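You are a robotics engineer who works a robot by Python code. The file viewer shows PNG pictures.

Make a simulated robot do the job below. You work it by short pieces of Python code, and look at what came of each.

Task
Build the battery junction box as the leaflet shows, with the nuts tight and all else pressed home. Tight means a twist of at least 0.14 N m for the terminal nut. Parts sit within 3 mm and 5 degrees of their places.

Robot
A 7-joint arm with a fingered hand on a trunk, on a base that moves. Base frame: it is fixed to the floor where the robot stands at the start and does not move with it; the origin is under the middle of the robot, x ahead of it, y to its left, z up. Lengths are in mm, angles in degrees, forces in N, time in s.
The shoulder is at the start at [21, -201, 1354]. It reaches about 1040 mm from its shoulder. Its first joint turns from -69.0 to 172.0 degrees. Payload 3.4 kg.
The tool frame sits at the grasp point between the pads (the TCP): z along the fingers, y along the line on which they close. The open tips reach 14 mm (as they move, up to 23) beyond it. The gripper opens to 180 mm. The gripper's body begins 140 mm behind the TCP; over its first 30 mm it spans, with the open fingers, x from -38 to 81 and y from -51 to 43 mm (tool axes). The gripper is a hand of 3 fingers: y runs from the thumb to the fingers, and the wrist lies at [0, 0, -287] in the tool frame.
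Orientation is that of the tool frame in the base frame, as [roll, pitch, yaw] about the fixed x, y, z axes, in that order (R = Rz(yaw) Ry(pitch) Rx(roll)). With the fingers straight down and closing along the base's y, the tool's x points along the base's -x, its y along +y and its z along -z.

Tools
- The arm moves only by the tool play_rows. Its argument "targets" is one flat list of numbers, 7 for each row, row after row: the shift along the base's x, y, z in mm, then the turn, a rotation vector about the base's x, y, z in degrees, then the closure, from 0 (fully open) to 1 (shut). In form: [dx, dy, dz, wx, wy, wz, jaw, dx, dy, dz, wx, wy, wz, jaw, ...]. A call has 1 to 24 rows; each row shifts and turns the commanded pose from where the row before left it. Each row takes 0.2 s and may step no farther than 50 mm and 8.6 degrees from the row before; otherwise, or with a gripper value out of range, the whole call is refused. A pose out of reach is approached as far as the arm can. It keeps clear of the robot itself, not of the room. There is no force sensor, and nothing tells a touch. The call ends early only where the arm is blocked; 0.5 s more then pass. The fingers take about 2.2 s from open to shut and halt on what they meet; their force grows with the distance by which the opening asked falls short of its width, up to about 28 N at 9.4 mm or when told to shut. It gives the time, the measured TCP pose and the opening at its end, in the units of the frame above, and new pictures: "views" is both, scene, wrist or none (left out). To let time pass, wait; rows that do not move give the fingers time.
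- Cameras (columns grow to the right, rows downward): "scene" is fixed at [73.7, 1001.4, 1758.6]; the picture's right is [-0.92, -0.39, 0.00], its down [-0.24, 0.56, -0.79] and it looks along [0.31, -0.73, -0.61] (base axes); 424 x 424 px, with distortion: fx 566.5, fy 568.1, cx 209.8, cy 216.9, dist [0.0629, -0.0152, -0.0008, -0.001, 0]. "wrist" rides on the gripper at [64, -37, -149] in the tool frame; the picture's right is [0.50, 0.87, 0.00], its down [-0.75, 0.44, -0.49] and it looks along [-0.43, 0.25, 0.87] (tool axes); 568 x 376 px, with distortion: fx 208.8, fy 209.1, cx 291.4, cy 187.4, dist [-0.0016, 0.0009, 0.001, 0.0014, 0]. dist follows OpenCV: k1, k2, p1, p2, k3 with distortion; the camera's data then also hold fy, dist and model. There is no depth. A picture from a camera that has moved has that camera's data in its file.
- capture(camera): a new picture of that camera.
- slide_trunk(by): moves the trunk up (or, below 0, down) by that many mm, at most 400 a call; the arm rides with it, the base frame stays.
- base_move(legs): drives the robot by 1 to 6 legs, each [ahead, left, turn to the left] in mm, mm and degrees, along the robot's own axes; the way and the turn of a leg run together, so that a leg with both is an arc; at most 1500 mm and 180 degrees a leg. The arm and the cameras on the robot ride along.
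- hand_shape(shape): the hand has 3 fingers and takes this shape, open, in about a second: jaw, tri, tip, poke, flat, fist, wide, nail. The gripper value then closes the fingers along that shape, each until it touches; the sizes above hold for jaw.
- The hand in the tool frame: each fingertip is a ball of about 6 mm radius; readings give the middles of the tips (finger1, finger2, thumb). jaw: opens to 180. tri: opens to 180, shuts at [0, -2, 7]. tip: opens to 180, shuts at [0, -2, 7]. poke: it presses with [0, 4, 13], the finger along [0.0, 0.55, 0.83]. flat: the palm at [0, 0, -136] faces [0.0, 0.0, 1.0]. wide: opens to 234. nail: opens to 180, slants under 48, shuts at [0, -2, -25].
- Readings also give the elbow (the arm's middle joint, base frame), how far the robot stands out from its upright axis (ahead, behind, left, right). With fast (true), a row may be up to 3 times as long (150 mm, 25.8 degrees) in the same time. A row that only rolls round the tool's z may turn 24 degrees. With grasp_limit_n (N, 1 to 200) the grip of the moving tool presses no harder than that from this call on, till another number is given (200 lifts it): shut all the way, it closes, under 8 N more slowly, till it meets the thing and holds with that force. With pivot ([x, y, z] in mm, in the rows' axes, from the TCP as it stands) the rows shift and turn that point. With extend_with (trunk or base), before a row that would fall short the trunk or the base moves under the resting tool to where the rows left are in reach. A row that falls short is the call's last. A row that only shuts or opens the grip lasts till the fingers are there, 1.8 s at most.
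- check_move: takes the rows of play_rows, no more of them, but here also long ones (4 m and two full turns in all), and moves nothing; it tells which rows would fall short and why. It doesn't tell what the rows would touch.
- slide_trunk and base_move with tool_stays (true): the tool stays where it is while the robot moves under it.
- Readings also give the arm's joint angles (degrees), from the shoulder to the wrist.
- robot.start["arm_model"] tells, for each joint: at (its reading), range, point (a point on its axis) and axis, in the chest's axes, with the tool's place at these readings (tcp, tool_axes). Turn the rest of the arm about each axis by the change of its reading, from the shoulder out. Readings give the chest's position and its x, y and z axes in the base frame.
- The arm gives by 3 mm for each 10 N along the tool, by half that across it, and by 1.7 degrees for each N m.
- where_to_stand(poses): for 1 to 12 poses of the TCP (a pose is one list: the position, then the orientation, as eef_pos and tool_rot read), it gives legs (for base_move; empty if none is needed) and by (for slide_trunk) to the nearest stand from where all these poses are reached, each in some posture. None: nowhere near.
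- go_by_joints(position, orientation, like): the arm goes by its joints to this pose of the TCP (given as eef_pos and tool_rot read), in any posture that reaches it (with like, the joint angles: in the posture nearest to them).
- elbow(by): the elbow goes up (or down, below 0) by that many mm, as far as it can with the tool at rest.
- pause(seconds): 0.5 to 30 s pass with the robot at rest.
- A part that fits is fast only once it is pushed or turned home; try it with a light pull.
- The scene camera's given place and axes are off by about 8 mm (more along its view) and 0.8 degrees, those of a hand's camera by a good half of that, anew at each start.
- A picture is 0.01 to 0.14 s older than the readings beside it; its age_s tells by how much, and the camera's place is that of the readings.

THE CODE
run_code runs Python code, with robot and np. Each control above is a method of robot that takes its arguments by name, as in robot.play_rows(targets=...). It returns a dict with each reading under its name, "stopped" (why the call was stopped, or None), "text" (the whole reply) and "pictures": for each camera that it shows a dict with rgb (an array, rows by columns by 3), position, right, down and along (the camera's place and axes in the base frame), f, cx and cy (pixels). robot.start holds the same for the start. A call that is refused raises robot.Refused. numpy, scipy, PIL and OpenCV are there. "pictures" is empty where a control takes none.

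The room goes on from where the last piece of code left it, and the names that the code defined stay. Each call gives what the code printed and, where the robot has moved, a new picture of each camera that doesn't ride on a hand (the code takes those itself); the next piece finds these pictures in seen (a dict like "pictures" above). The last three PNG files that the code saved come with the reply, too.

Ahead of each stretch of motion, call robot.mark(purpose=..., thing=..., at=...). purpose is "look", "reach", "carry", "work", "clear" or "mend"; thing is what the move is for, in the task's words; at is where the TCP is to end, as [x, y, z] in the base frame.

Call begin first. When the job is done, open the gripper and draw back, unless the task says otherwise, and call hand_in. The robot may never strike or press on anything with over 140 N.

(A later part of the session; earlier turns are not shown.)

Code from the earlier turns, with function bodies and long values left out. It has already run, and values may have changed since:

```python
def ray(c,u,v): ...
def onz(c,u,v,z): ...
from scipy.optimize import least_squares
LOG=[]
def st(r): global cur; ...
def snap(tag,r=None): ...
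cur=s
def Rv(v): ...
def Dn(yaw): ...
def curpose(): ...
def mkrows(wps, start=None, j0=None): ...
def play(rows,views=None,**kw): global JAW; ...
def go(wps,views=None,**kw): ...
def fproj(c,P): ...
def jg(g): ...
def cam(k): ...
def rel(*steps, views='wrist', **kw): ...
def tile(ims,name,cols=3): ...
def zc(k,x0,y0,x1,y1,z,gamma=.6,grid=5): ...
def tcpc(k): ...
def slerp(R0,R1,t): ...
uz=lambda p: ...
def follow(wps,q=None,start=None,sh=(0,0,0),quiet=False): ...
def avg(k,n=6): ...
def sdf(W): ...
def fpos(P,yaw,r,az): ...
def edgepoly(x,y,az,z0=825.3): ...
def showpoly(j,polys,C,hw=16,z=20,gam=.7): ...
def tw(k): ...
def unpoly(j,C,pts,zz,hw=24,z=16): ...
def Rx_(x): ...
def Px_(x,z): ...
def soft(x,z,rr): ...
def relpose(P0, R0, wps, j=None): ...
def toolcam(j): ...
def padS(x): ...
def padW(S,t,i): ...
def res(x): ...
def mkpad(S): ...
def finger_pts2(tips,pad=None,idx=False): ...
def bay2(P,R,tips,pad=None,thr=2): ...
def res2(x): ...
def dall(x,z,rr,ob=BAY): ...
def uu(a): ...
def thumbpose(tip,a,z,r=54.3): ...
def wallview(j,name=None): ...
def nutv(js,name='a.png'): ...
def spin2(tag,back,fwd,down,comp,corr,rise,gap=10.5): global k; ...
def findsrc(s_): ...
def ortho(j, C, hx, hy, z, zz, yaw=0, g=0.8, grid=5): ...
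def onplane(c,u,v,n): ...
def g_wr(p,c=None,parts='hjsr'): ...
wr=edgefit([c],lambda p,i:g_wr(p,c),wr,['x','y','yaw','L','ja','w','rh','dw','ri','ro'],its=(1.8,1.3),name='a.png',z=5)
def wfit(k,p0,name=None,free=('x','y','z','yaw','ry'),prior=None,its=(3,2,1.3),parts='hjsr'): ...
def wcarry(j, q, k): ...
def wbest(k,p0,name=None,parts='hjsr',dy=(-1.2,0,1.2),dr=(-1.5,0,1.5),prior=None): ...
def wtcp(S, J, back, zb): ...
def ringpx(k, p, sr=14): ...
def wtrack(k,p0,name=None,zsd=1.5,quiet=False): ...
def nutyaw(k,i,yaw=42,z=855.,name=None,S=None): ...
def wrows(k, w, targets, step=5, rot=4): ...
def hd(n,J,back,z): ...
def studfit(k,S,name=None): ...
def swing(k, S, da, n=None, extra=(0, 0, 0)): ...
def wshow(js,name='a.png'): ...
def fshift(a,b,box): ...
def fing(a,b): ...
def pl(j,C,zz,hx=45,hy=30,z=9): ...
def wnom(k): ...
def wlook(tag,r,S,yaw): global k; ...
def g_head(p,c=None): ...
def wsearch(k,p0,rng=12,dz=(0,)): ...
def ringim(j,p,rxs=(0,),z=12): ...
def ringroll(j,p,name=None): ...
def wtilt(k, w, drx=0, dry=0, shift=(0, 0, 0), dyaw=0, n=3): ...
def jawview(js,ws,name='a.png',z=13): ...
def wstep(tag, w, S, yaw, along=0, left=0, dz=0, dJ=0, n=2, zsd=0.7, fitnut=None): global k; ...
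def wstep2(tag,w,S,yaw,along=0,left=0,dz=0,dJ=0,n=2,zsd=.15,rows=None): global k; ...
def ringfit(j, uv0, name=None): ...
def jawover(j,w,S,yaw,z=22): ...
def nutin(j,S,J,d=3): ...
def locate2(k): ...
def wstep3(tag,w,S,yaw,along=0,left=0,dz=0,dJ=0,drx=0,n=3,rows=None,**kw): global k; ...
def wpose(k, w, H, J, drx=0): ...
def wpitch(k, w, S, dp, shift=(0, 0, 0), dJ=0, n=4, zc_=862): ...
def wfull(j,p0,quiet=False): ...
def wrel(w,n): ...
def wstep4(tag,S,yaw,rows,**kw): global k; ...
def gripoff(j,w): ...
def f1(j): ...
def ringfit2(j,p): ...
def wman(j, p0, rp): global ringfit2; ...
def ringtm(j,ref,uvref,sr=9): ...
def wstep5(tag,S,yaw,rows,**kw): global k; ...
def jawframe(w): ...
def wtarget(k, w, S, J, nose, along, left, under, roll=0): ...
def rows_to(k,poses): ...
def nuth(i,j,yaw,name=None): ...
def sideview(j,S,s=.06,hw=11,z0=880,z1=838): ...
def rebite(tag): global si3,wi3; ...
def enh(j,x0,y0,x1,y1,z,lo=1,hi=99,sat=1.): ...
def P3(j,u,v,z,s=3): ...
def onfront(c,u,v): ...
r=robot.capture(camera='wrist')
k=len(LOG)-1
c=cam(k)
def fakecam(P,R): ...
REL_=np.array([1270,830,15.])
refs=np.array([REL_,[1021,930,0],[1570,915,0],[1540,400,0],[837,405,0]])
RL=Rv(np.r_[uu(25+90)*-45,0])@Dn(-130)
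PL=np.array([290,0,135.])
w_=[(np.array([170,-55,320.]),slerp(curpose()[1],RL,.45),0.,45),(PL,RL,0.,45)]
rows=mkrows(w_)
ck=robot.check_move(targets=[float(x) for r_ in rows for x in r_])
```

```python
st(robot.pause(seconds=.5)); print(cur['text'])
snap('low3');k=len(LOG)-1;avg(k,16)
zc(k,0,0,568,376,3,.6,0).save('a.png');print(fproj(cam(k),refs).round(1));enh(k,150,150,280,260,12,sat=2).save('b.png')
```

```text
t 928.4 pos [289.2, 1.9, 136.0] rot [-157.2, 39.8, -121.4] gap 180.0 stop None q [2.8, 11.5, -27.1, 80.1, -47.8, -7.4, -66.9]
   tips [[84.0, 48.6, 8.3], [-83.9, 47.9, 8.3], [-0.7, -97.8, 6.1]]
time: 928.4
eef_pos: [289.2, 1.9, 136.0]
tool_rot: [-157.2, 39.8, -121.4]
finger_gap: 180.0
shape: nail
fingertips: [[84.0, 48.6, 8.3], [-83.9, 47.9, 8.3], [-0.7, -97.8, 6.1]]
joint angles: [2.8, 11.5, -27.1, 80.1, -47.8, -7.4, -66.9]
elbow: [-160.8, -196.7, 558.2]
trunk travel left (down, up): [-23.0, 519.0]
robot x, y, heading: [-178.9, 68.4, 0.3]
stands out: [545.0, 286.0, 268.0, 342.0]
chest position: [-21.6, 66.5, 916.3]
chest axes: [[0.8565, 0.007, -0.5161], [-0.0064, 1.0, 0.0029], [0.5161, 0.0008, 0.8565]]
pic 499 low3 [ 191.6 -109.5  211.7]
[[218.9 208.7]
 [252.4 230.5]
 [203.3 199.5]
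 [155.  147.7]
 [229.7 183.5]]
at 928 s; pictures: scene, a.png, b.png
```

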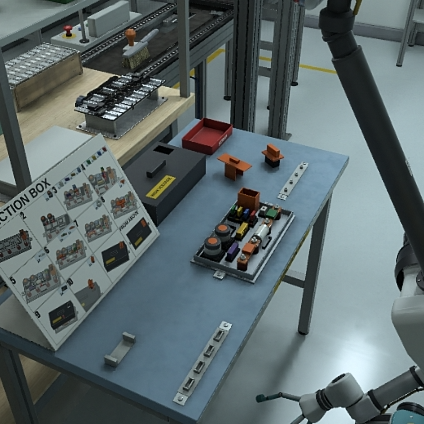

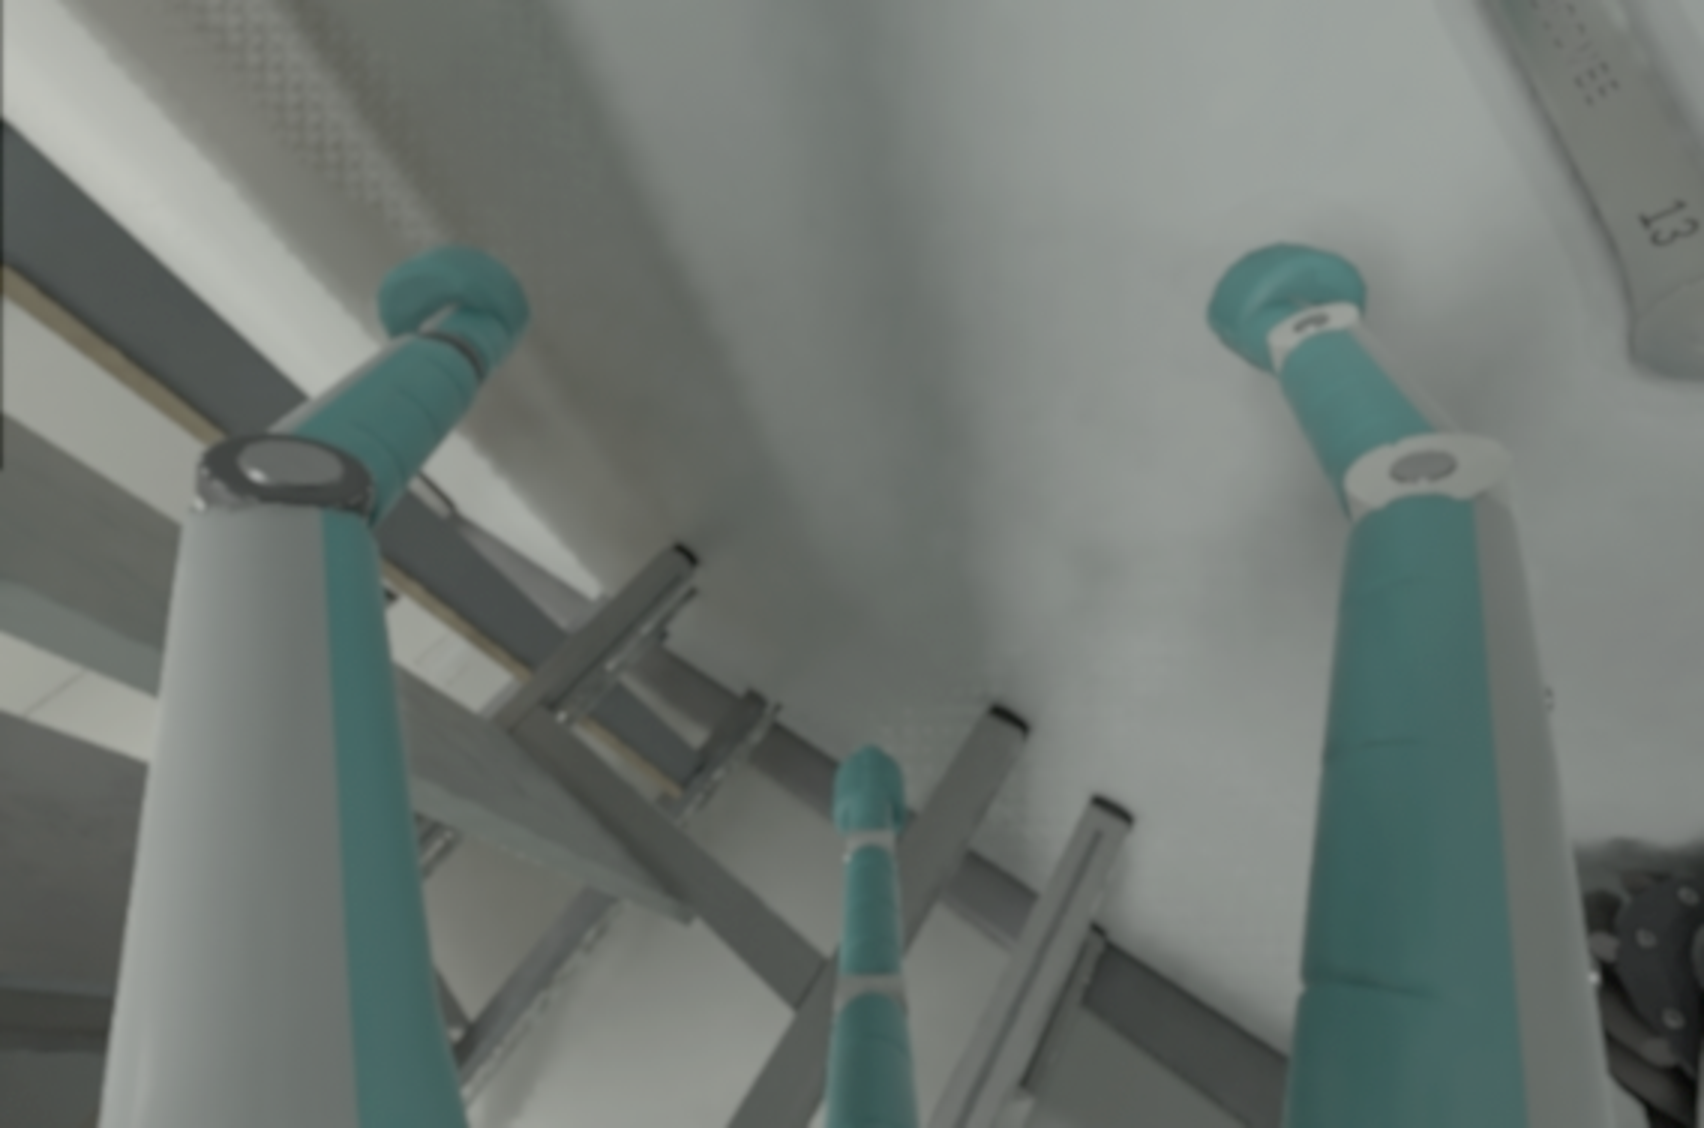

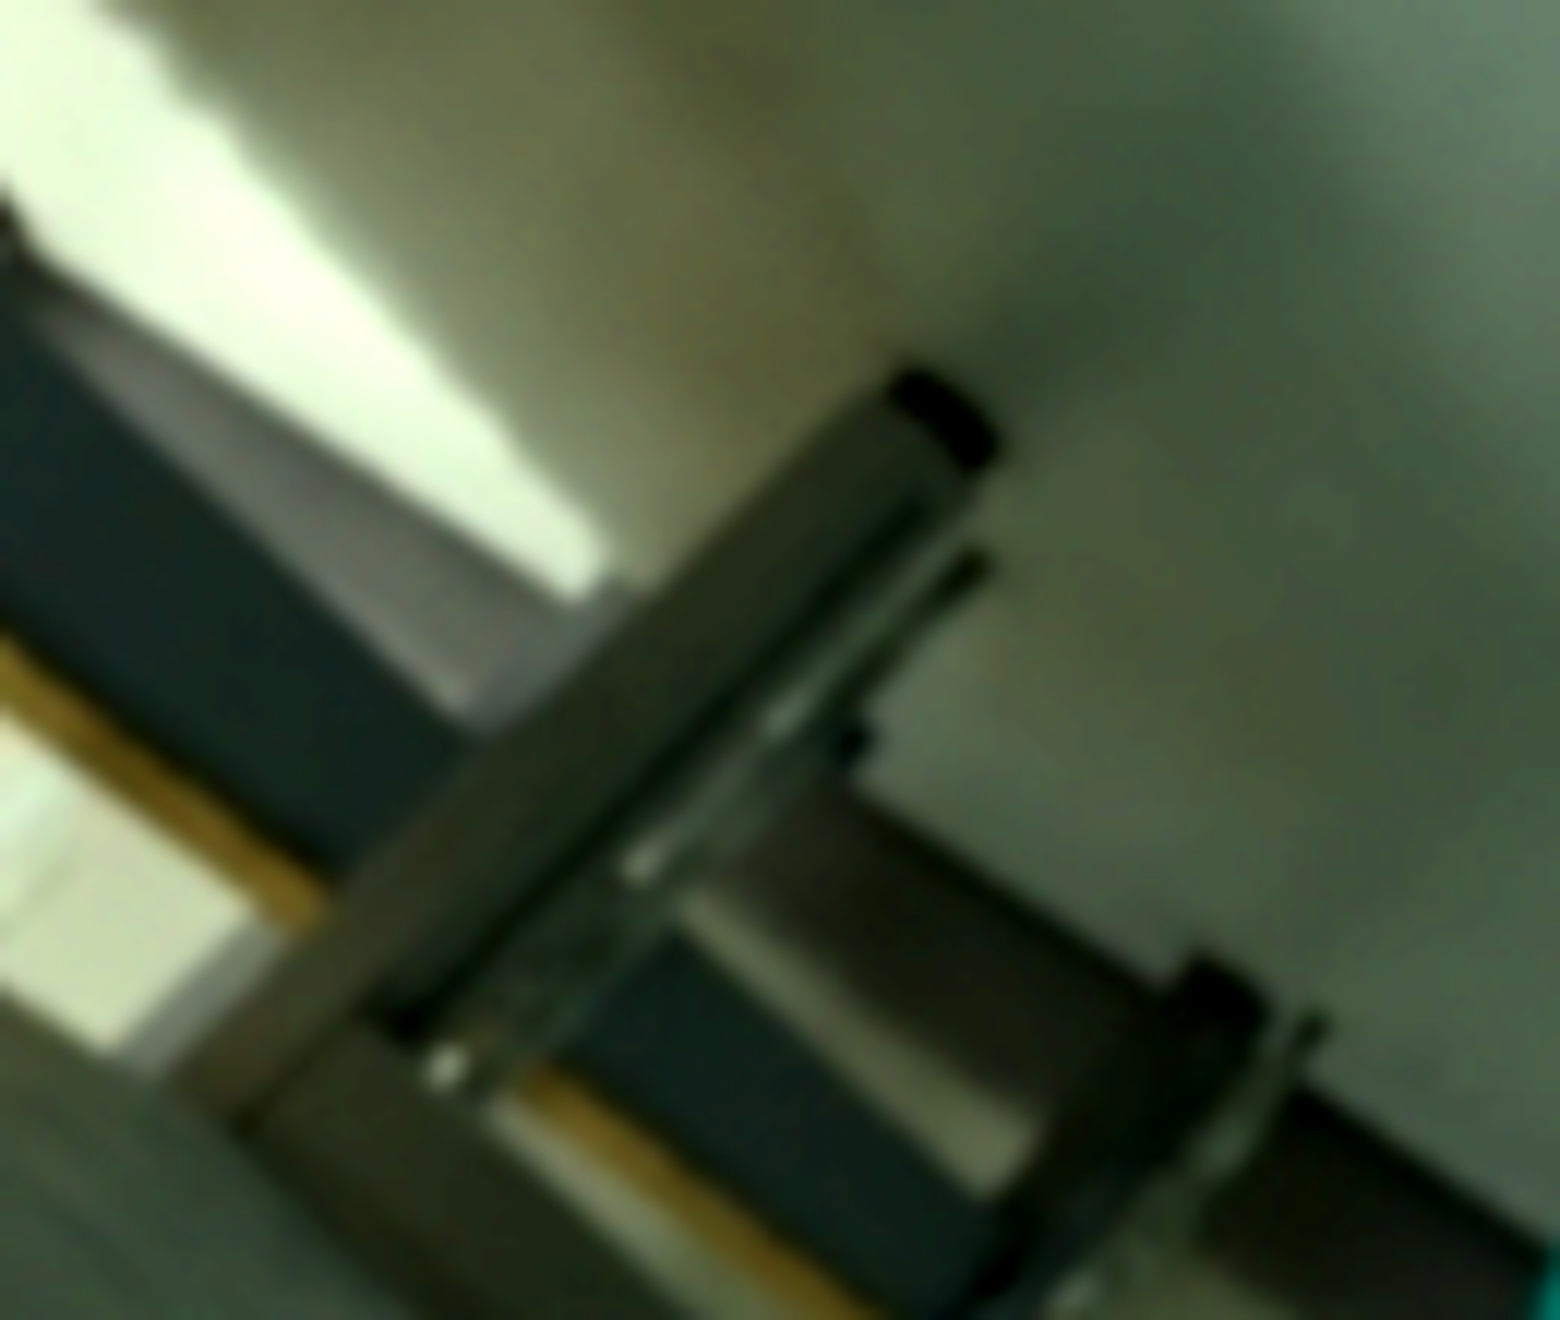

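```python
R2=Rv(np.r_[uu(25+90)*-38,0])@Dn(-127);P2=np.array([225,25,110.]);f=fakecam(P2,R2);print(f['position'],fproj(f,np.r_[refs,[[935,555,0]]]).round(1))
print(onz(cam(k),231.2,196.5,0))
robot.mark(purpose="mend",thing="wrench",at=[186,-45,45])
r=go([(P2,R2,None,40)]);st(robot.pause(seconds=.5));snap('low4');k=len(LOG)-1;avg(k,20)
zc(k,0,0,568,376,3,.6,0).save('a.png');print(fproj(cam(k),refs).round(1));enh(k,140,170,270,280,12,sat=2).save('b.png')
```

```text
[143.  -78.  201.9] [[183.2 221.4]
 [218.9 243.3]
 [167.3 212.6]
 [112.  156.5]
 [190.1 192. ]
 [194.9 208.7]]
[930.2 537.4   0. ]
t 932.6 pos [227.1, 25.0, 108.8] rot [-159.7, 33.2, -120.8] gap 180.0 stop None q [50.3, 31.8, -115.7, 79.5, -45.3, -51.1, 0.8]
   tips [[84.0, 48.6, 8.3], [-83.9, 47.9, 8.3], [-0.7, -97.8, 6.1]]
t 933.1 pos [227.2, 24.8, 108.8] rot [-159.7, 33.2, -120.8] gap 180.0 stop None q [50.3, 31.9, -115.6, 79.5, -45.3, -51.1, 0.8]
   tips [[84.0, 48.6, 8.3], [-83.9, 47.9, 8.3], [-0.7, -97.8, 6.1]]
pic 500 low4 [142.2 -85.5 200.7]
[[183.6 221.3]
 [219.1 243.3]
 [167.6 212.3]
 [112.6 156.2]
 [190.5 192.3]]
at 933 s; pictures: scene, a.png, b.png
```

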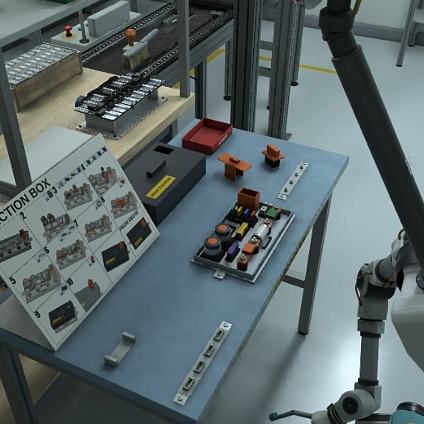

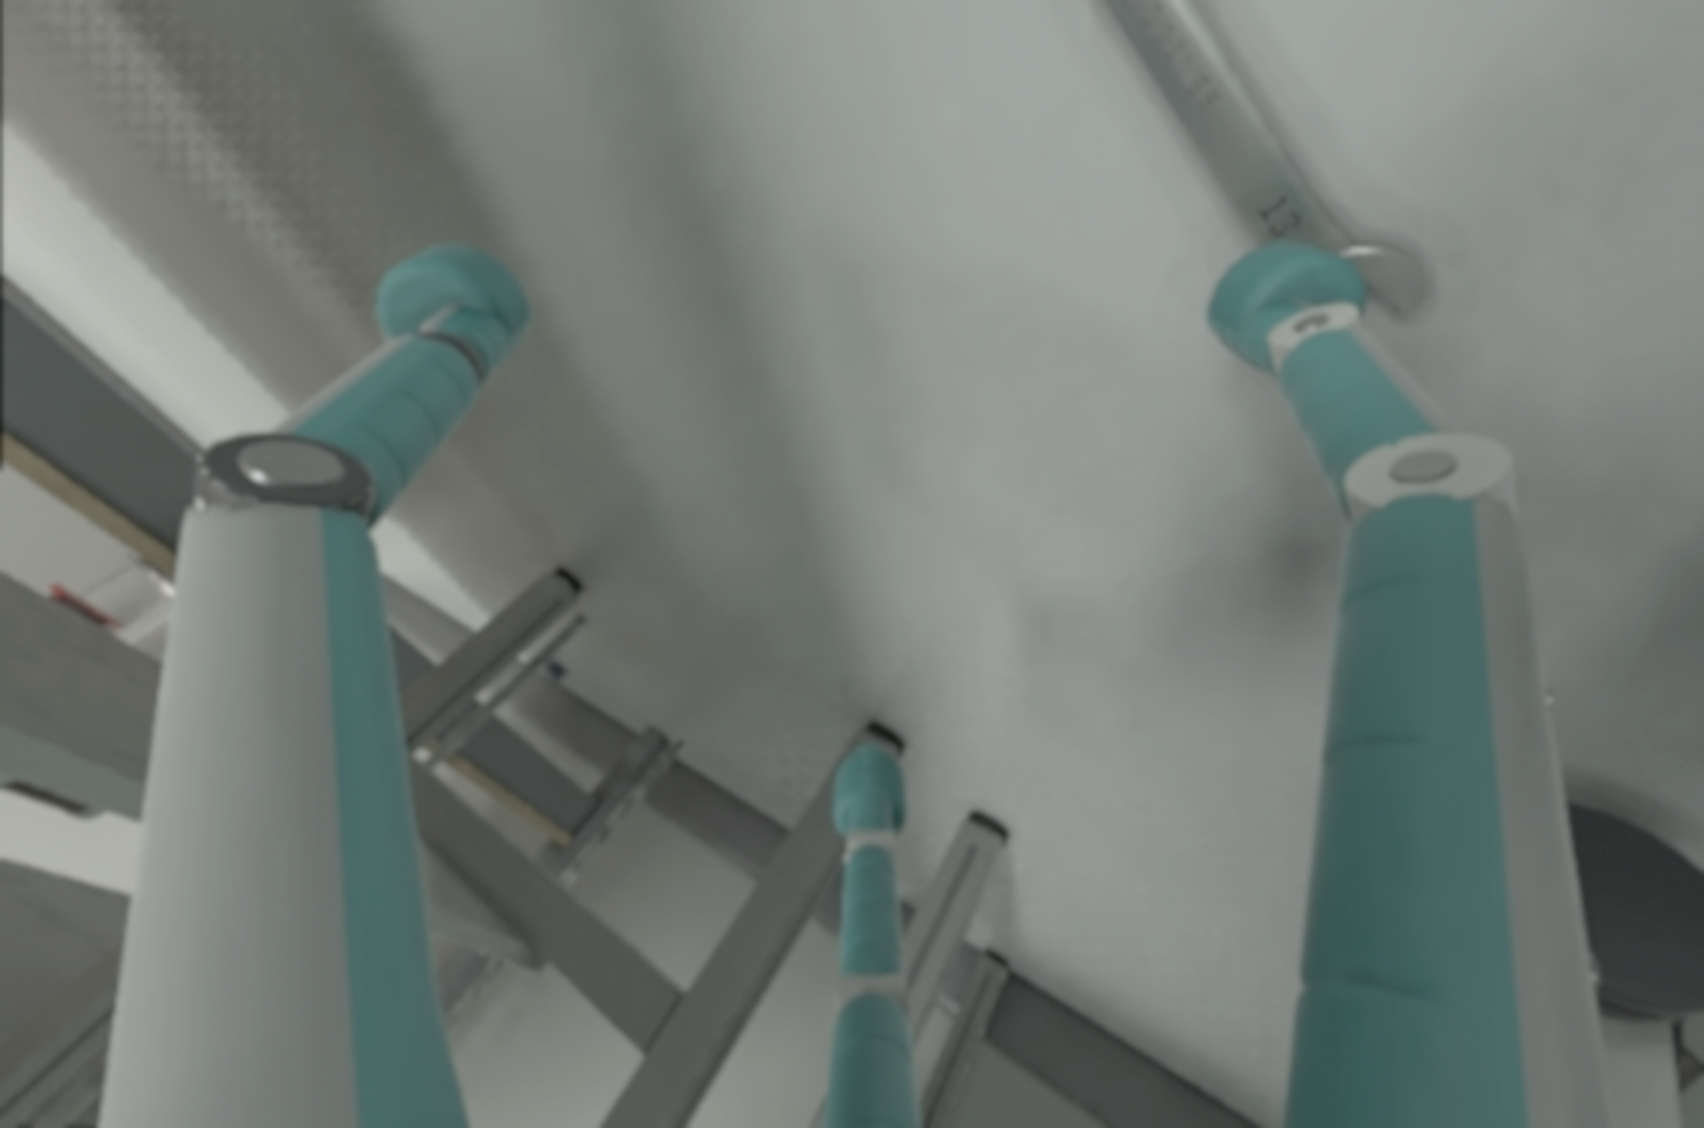

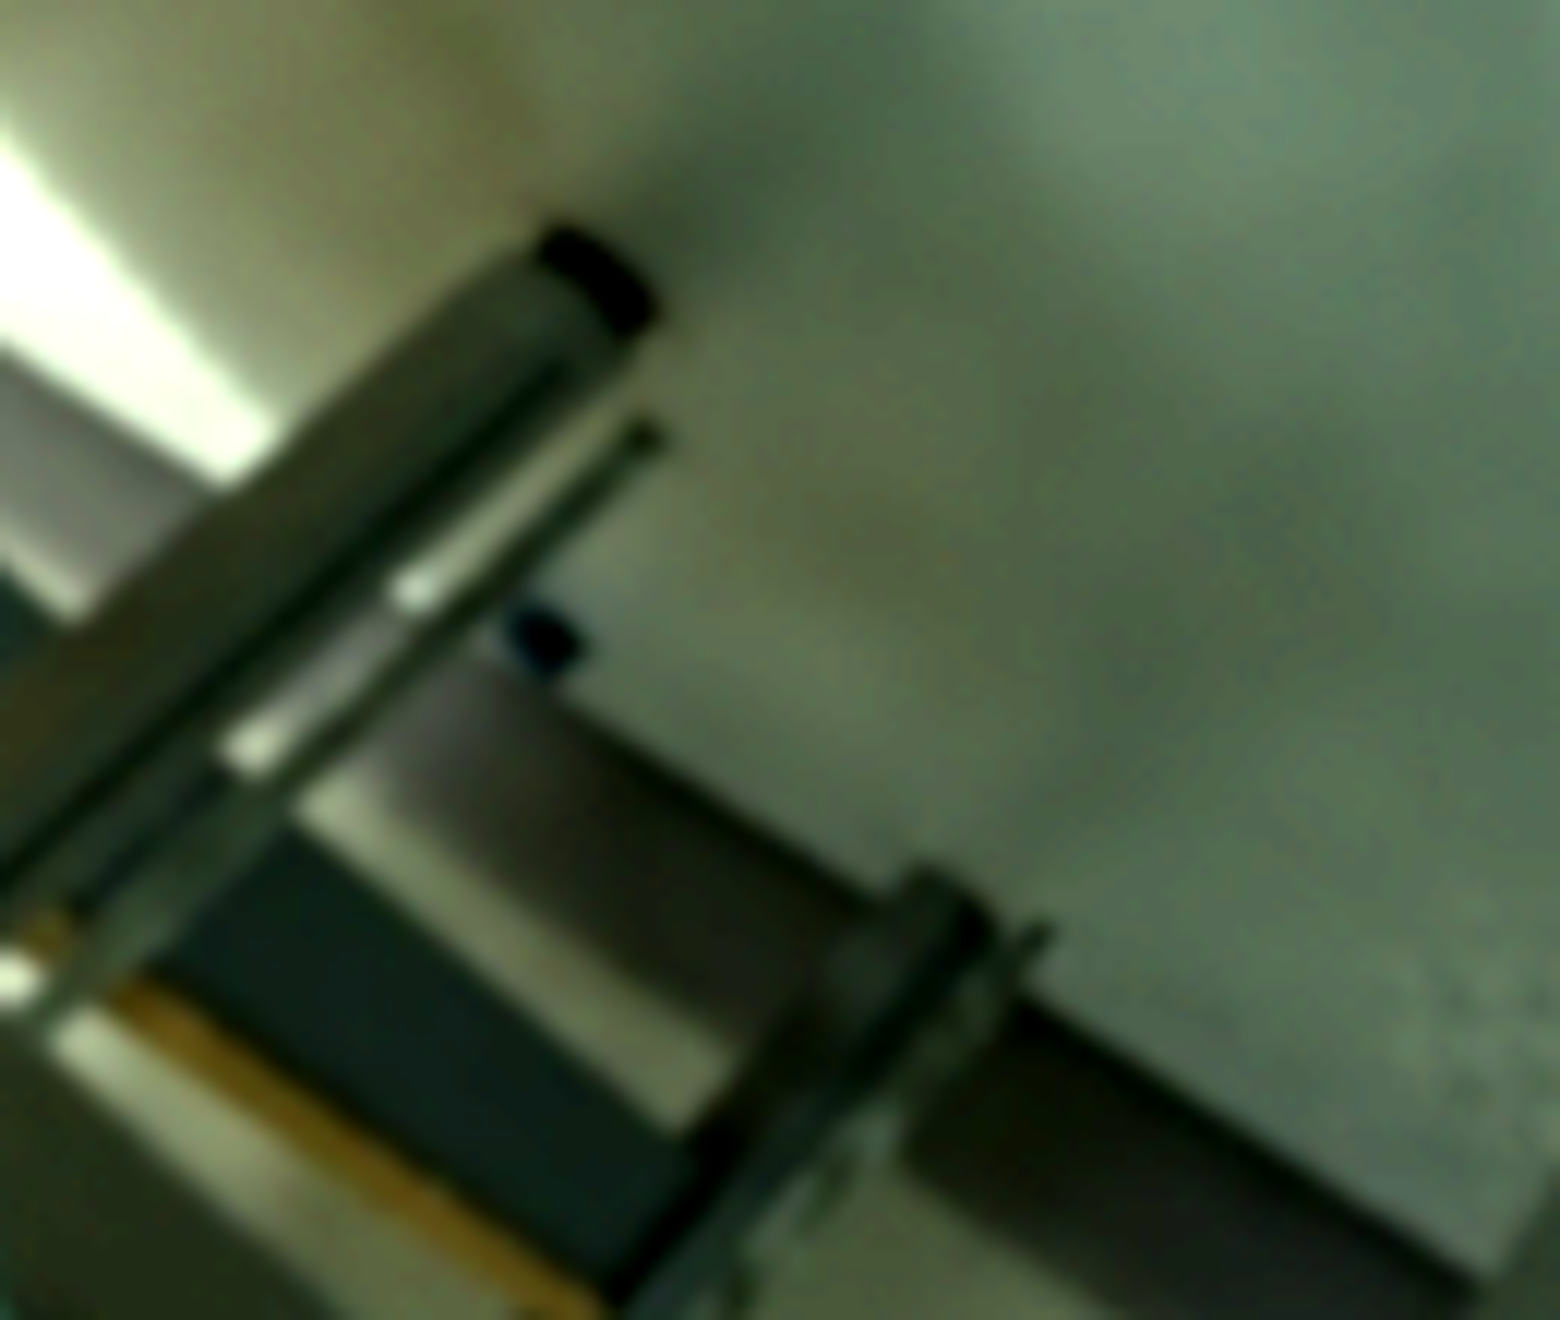

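```python
def q12(x0,y0,u,v,z=12): return (x0+u/z-.5,y0+v/z-.5)
OB={'relay':(14,{39:q12(270,175,590,468,11),499:q12(150,150,838,732),500:q12(140,170,545,640)}),
 'tleg':(4,{39:q12(270,175,583,188,11),499:q12(150,150,945,418),500:q12(140,170,598,282),35:(1005/3-.3,422/3-.3)}),
 'bfl':(0,{39:q12(270,175,948,338,11),499:q12(150,150,1228,972),500:q12(140,170,950,885),34:(772/3-.3,465/3-.3),35:(1318/3-.3,185/3-.3)}),
 'bbl':(0,{39:q12(270,175,405,545,11),499:q12(150,150,622,585)}),
 'rod1':(0,{499:q12(150,150,978,562),500:q12(140,170,650,432),35:(1085/3-.3,390/3-.3)}),
 'rod2':(0,{39:q12(270,175,1015,298,11),499:q12(150,150,1318,1020),500:q12(140,170,1042,928),34:(795/3-.3,440/3-.3)})}
js=[39,499,500,34,35];X0={'relay':(1270,830),'tleg':(837,405),'bfl':(1021,930),'bbl':(1570,915),'rod1':(930,540),'rod2':(990,940)}
def rotcam(c,v): T=Rv(v);return dict(c,right=T@c['right'],down=T@c['down'],along=T@c['along'])
def fb(x):
    out=[];cs={j:rotcam(cam(j),x[12+3*i:15+3*i]) for i,j in enumerate(js)}
    for i,(n,(z,o)) in enumerate(OB.items()):
        for j,uv in o.items(): out+=list((fproj(cs[j],np.array([[x[2*i],x[2*i+1],z]]))[0]-uv)/(.5 if j>35 else 1.))
    return np.r_[out,x[12:]/.3]
r_=least_squares(fb,np.r_[np.array(list(X0.values()),float).ravel(),np.zeros(15)]);sd=np.sqrt(np.diag(np.linalg.inv(r_.jac.T@r_.jac)))
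for i,n in enumerate(OB): print(n,r_.x[2*i:2*i+2].round(),sd[2*i:2*i+2].round())
print(r_.x[12:].round(2),r_.fun.round(1))
A=r_.x[4:6]-[20,0]
for j,pts in ((499,((0,118),(300,392),(545,625),(700,755))),(499,((0,265),(215,430),(520,668))),(499,((0,290),(205,440))),(500,((0,280),(190,445),(595,795)))):
    print(j,[onfront(rotcam(cam(j),r_.x[12+3*js.index(j):][:3]),u/3-.33,v/3-.33).tolist() for u,v in pts])
```

```text
relay [1284.  855.] [13. 12.]
tleg [840. 406.] [4. 4.]
bfl [1018.  926.] [5. 5.]
bbl [1548.  885.] [19. 15.]
rod1 [919. 525.] [5. 4.]
rod2 [942. 907.] [6. 7.]
[ 0.1 -0.  -0.1 -0.1  0.1  0.1 -0.1 -0.   0.   0.   0.   0.  -0.2 -0.1  0. ] [ 1.4  0.3 -0.2 -0.2 -0.8 -0.2  1.2  0.4 -0.4  0.2 -0.2 -0.  -0.1  1.4 -1.4 -0.3  0.1  0.3  0.6 -0.1  0.2 -0.2 -0.  -0.4 -1.6 -0.1  1.2  0.4 -0.4 -0.7  0.3
  0.5 -0.1 -0.3  0.3 -0.1 -0.2 -0.2  0.1 -0.1 -0.1  0.1  0.2 -0.  -0.2 -0.4  0.4  0.2 -0.2 -0.1  0.1  0.1  0.1  0.1 -0.6 -0.2  0.1]
Traceback (most recent call last):
  File "code618", line 20, in <module>
    print(j,[onfront(rotcam(cam(j),r_.x[12+3*js.index(j):][:3]),u/3-.33,v/3-.33).tolist() for u,v in pts])
             ~~~~~~~^^^^^^^^^^^^^^^^^^^^^^^^^^^^^^^^^^^^^^^^^^^^^^^^^^^^^^^^^^^^
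  File "code611", line 3, in onfront
    d=ray(c,u,v);o=np.array(c['position']);t=((A-o[:2])@n)/(d[:2]@n);return (o+t*d).round()
                                              ~~~~~~~~~^~
numpy._core._exceptions._UFuncNoLoopError: ufunc 'matmul' did not contain a loop with signature matching types (dtype('float64'), dtype('<U4')) -> None
at 933 s; pictures: none, as the robot has not moved
```

```python
def onvert(c,u,v,A,az):
    nn_=uu(az+90);d=ray(c,u,v);o=np.array(c['position']);t=((np.array(A)-o[:2])@nn_)/(d[:2]@nn_);return (o+t*d).round()
for j,pts in ((499,((0,118),(300,392),(545,625),(700,755))),(499,((0,265),(215,430),(520,668))),(499,((0,290),(205,440))),(500,((0,280),(190,445),(595,795))),(500,((0,300),(170,445)))):
    print(j,[onvert(cam(j),u/3-.33,v/3-.33,(1010,926),86.5).tolist() for u,v in pts])
for u,v in ((0,280),(190,445)): print('as back rail',onvert(cam(500),u/3-.33,v/3-.33,(1560,885),86.5))
enh(500,0,60,80,200,9).save('a.png')
for t_ in ("'over wrench'","'wrench low'","'wrench nails down'","'wrench closed'","'wrench up'"):
    for kk,t in findsrc(t_)[:1]: print('####',t[:1500])
```

```text
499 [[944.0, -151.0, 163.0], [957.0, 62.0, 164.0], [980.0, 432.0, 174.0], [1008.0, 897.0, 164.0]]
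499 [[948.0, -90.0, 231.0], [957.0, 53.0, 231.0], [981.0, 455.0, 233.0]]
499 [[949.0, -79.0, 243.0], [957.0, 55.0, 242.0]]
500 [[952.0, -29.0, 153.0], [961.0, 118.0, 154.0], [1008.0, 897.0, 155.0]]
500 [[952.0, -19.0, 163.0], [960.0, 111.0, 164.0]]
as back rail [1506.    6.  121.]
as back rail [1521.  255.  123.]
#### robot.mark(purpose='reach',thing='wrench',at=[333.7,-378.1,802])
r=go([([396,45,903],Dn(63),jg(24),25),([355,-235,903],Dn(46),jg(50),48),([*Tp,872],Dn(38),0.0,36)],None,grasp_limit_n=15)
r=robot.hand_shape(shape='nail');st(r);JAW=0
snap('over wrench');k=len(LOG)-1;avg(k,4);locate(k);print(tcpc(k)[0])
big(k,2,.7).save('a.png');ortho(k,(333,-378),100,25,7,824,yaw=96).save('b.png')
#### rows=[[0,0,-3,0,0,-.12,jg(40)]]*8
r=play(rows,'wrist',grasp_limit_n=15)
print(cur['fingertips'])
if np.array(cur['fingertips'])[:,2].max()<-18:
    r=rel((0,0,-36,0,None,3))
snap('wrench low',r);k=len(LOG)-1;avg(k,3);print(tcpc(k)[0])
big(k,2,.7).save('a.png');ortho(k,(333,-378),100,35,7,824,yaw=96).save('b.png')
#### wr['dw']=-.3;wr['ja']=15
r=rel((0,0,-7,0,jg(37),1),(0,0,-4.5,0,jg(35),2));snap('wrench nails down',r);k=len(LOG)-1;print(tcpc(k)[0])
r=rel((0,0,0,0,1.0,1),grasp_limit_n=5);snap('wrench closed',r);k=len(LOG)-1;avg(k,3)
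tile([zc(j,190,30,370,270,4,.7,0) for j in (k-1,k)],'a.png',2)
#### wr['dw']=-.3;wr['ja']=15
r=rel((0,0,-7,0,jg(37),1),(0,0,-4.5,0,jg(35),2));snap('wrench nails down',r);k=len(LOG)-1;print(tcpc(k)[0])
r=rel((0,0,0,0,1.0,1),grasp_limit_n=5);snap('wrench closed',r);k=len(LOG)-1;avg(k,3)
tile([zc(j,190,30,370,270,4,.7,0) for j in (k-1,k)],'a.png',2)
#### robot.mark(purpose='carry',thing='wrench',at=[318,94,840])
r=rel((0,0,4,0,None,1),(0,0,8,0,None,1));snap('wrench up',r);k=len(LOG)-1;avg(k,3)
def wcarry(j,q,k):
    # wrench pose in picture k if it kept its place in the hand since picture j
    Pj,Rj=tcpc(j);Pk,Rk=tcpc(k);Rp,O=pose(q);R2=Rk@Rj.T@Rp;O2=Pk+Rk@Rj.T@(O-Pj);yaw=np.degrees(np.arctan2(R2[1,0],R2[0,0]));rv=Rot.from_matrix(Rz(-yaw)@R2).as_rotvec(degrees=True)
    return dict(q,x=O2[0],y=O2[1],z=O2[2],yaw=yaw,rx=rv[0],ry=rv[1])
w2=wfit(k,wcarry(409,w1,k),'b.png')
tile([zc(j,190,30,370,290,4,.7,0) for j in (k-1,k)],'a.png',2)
at 933 s; pictures: a.png
```

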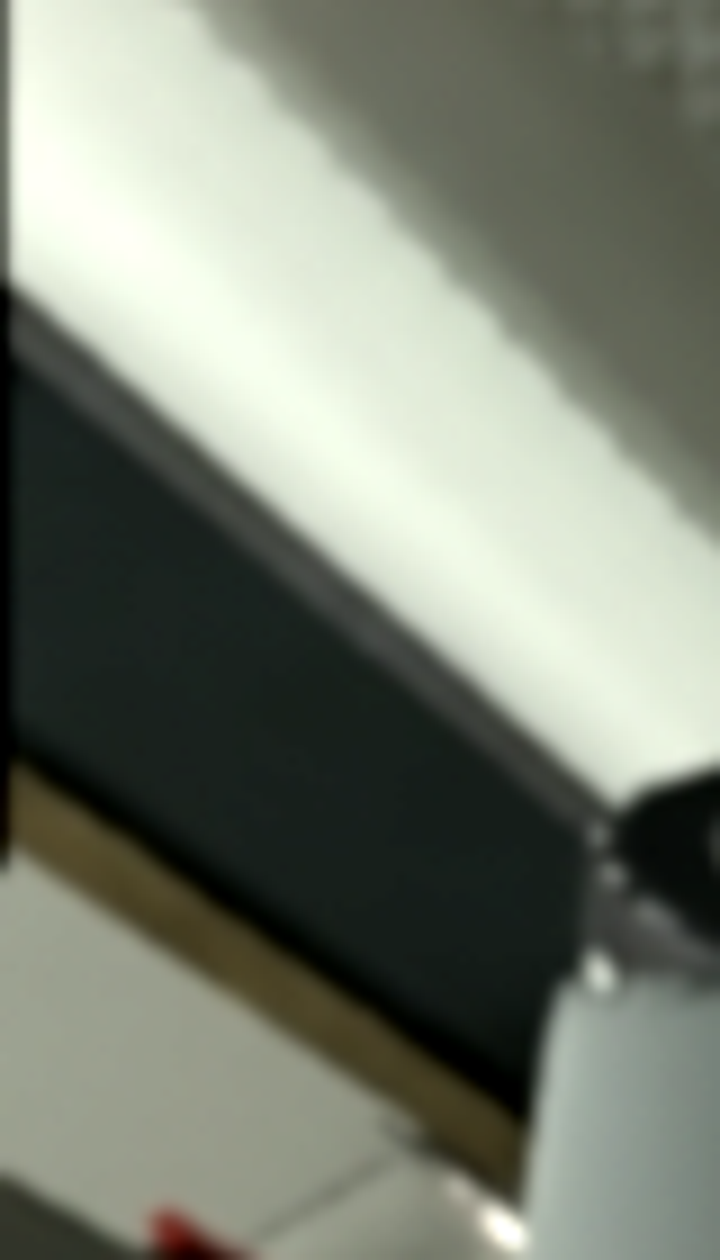

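```python
print(wr)
robot.mark(purpose="mend",thing="wrench",at=[182,-42,-17])
w_=[(np.array([190,-32,75.]),Dn(-111),jg(60),30),(np.array([182.2,-41.7,40.]),Dn(-109.5),jg(40),12)]
rows=mkrows(w_)+[[0,0,0,0,0,0,jg(40)]];ck=robot.check_move(targets=[float(x) for r_ in rows for x in r_]);print(ck['text'][:300])
r=play(rows,None,grasp_limit_n=15);st(robot.pause(seconds=.5));snap('over floor wrench');k=len(LOG)-1;avg(k,5)
zc(k,0,0,568,376,3,.7,0).save('a.png');ortho(k,(182,-42),100,40,7,4,yaw=130.5).save('b.png')
```

```text
{'x': np.float64(330.00509509488904), 'y': np.float64(-308.4071512129418), 'z': 819.5, 'yaw': np.float64(97.22649143393086), 'rx': 0, 'ry': 0, 'ja': 15, 'h': 6, 'w': np.float64(13.418605947372034), 'rh': np.float64(14.926115892822683), 'dw': -0.3, 'L': np.float64(150.22458754706446), 'hr': 8.5, 'ri': np.float64(6.780726292706289), 'ro': np.float64(10.57014987938472)}
every row is in reach
fingertips at the last pose, as now bent (base frame): [[106.0, -107.0, 32.0], [163.0, 51.0, 31.0], [272.0, -77.0, 33.0]]
t 935.4 pos [180.7, -45.1, 39.5] rot [179.7, -0.2, -109.8] gap 45.3 stop None q [64.2, 27.5, -124.2, 83.7, 19.7, -45.4, -53.1]
   tips [[26.2, 14.5, -22.8], [-25.8, 15.2, -22.8], [0.4, -27.4, -25.2]]
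t 935.9 pos [180.7, -45.0, 39.4] rot [179.8, -0.2, -109.8] gap 40.6 stop None q [64.2, 27.5, -124.2, 83.7, 19.7, -45.3, -53.1]
   tips [[22.9, 13.5, -24.2], [-23.2, 14.1, -24.1], [0.4, -27.4, -25.2]]
pic 501 over floor wrench [ 193.6 -115.8  189. ]
at 936 s; pictures: scene, a.png, b.png
```

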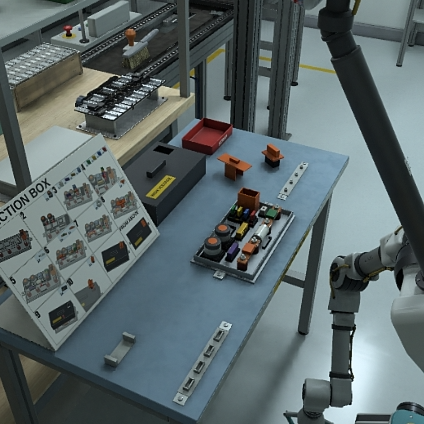

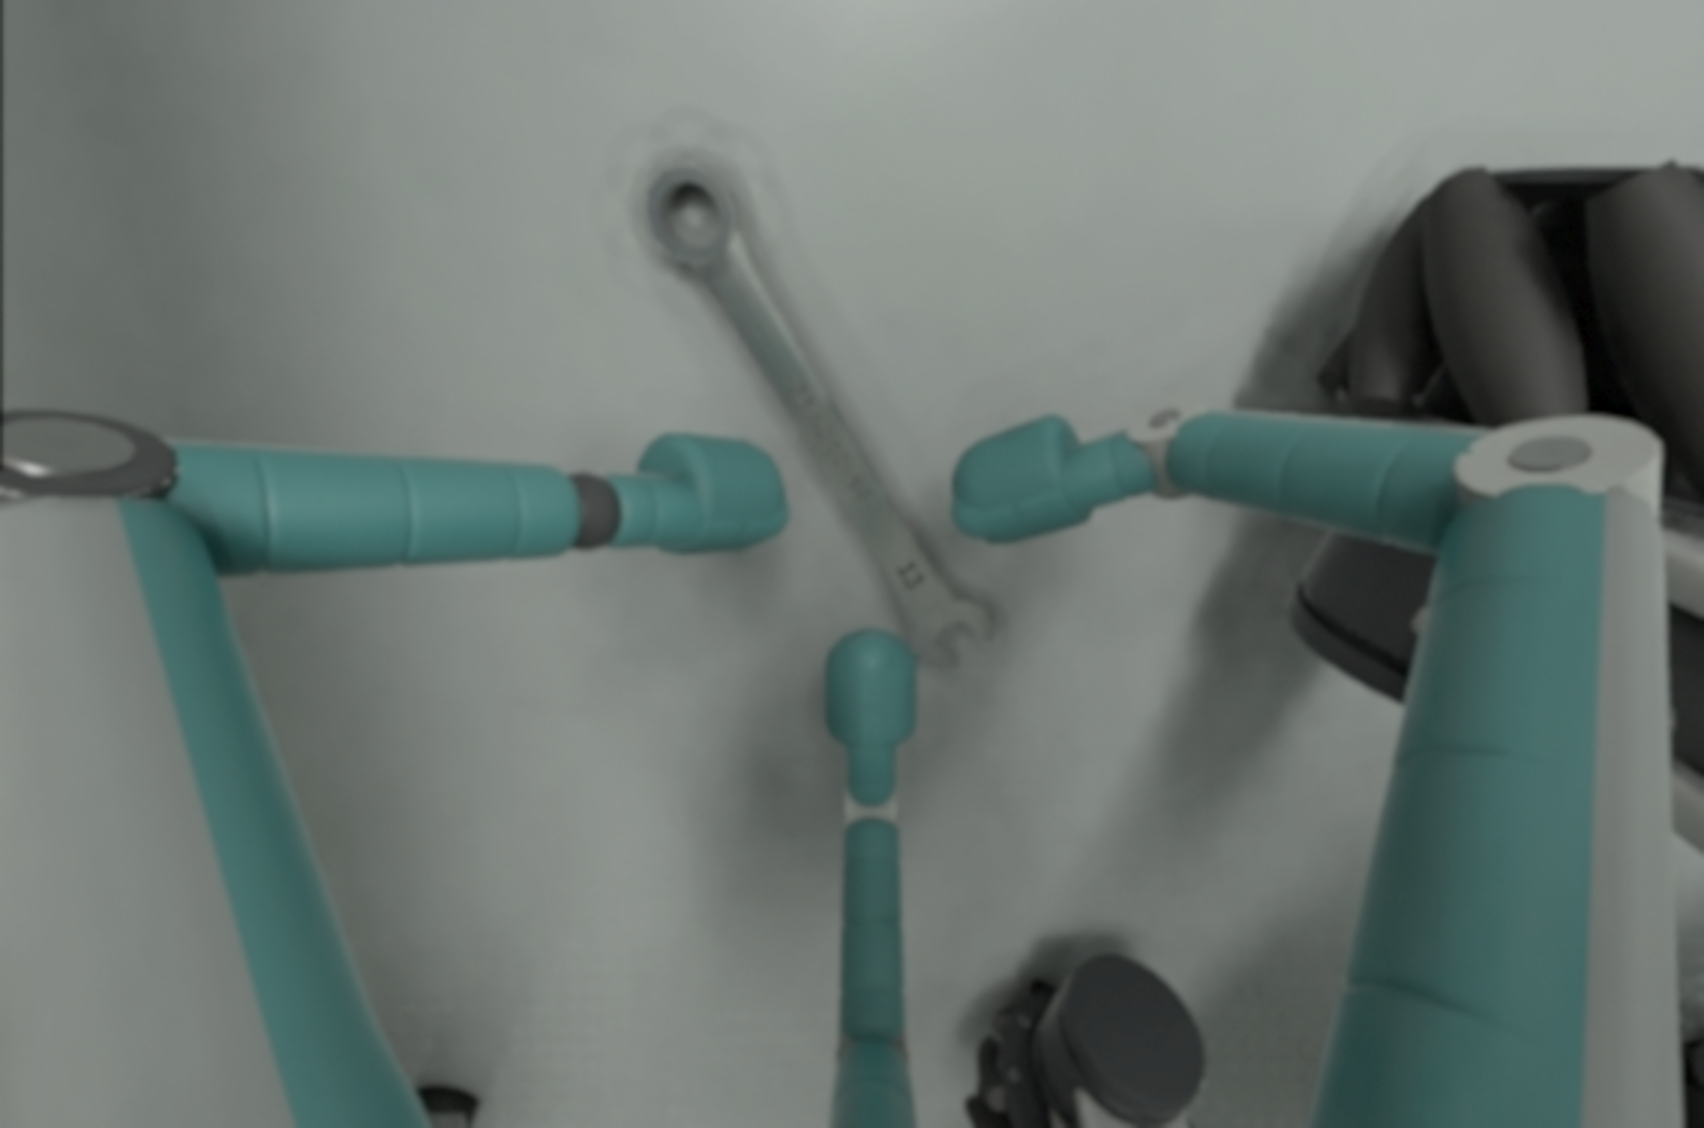

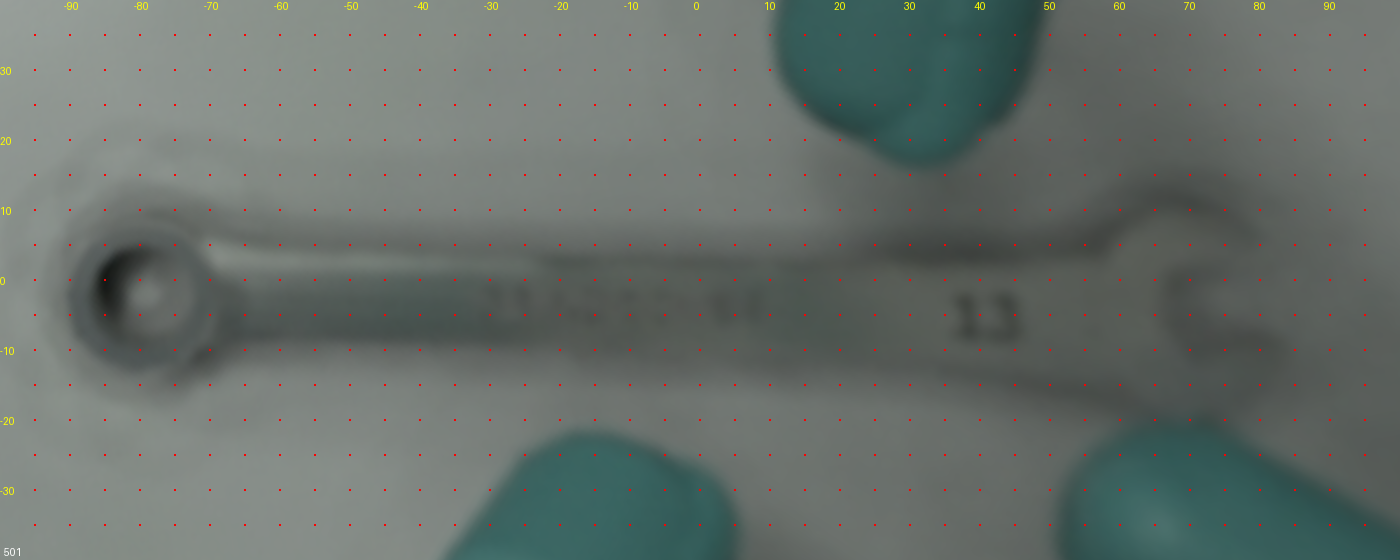

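```python
print(tcpc(k)[0])
P0=tcpc(k)[0];T=np.array([185.1,-36.7,0]);d=T-P0
r=rel((d[0],d[1],-30,-1.0,jg(40),3),(0,0,-6-(P0[2]-30),0,jg(39),2),views='wrist');snap('floor wrench low',r);k=len(LOG)-1;avg(k,4);print(tcpc(k)[0])
ortho(k,(182,-42),100,40,7,4,yaw=130.5).save('b.png')
```

```text
[179.9 -43.6  39.4]
t 937.4 pos [186.1, -38.4, -6.6] rot [179.6, -0.3, -110.4] gap 40.2 stop None q [60.7, 21.8, -123.6, 70.8, 22.3, -39.1, -54.9]
   tips [[22.1, 13.1, -25.0], [-21.1, 12.5, -26.2], [0.4, -27.4, -25.2]]
pic 502 floor wrench low [ 199.  -109.4  144.8]
[185.5 -37.1  -4.8]
at 937 s; pictures: scene, b.png
```

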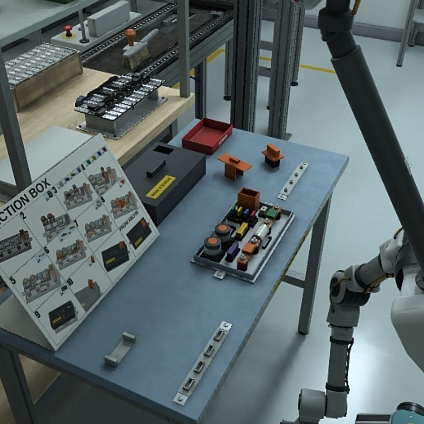

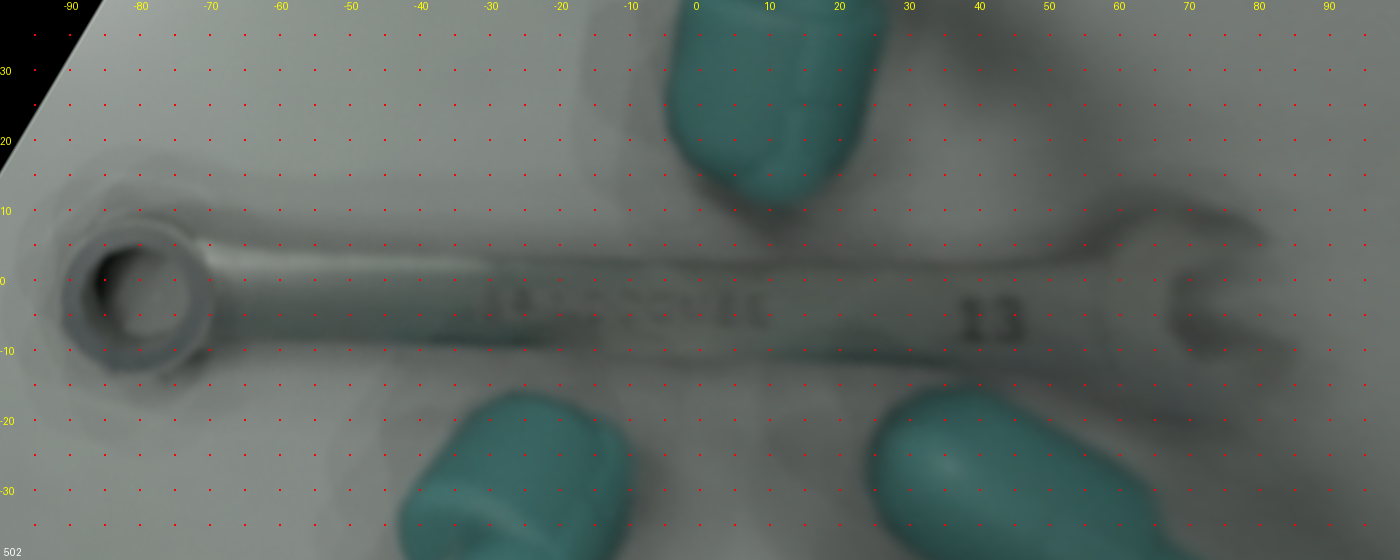

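```python
r=rel((0,0,-8,0,jg(37),1),(0,0,-4.5,0,jg(35),2),views='wrist');snap('floor nails down',r);k=len(LOG)-1;print(tcpc(k)[0])
r=rel((0,0,0,0,1.0,1),grasp_limit_n=5,views='wrist');snap('floor wrench closed',r);k=len(LOG)-1;avg(k,3);print(tcpc(k)[0])
tile([zc(j,190,30,370,270,4,.7,0) for j in (k-1,k,409)],'a.png',3)
```

```text
t 938.3 pos [186.4, -37.7, -16.9] rot [179.7, -0.1, -110.5] gap 35.2 stop None q [59.6, 20.5, -123.6, 67.4, 22.7, -37.3, -55.4]
   tips [[21.4, 12.2, -25.2], [-21.9, 12.2, -24.8], [0.1, -24.3, -25.0]]
pic 503 floor nails down [ 198.  -111.1  132.3]
[185.  -38.4 -17.2]
t 939.6 pos [186.3, -37.2, -16.6] rot [179.6, -0.1, -110.4] gap 9.0 stop None q [59.6, 20.5, -123.6, 67.5, 22.8, -37.3, -55.5]
   tips [[14.3, 9.5, -23.6], [-9.9, 5.1, -25.1], [0.4, -8.6, -24.3]]
pic 504 floor wrench closed [ 197.9 -110.6  132.7]
[184.6 -37.8 -16.7]
at 940 s; pictures: scene
```

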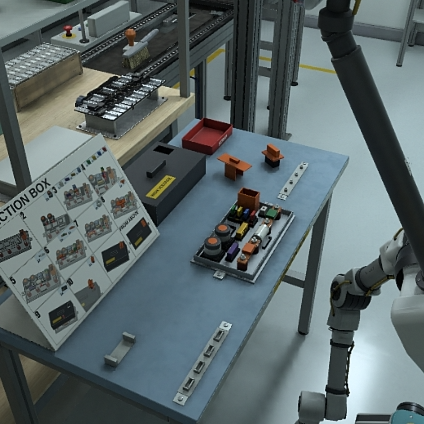

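```python
r=rel((0,0,0,0,1.0,3),(0,0,4,0,None,1),(0,0,16,0,None,2),views='wrist');snap('floor wrench up',r);k=len(LOG)-1;avg(k,4);print(tcpc(k)[0])
tile([zc(j,190,30,370,270,3,.7,0) for j in (k-2,k-1,k)],'a.png',3)
```

```text
t 941.4 pos [185.5, -37.4, 2.1] rot [179.8, -0.1, -110.3] gap 4.4 stop None q [61.1, 22.8, -123.2, 73.2, 21.7, -40.5, -54.8]
   tips [[16.2, 9.7, -23.9], [-5.7, 2.8, -24.9], [-0.1, -3.8, -26.5]]
pic 505 floor wrench up [ 198.4 -109.   150.8]
[185.4 -36.4   1.3]
at 941 s; pictures: scene, a.png
```

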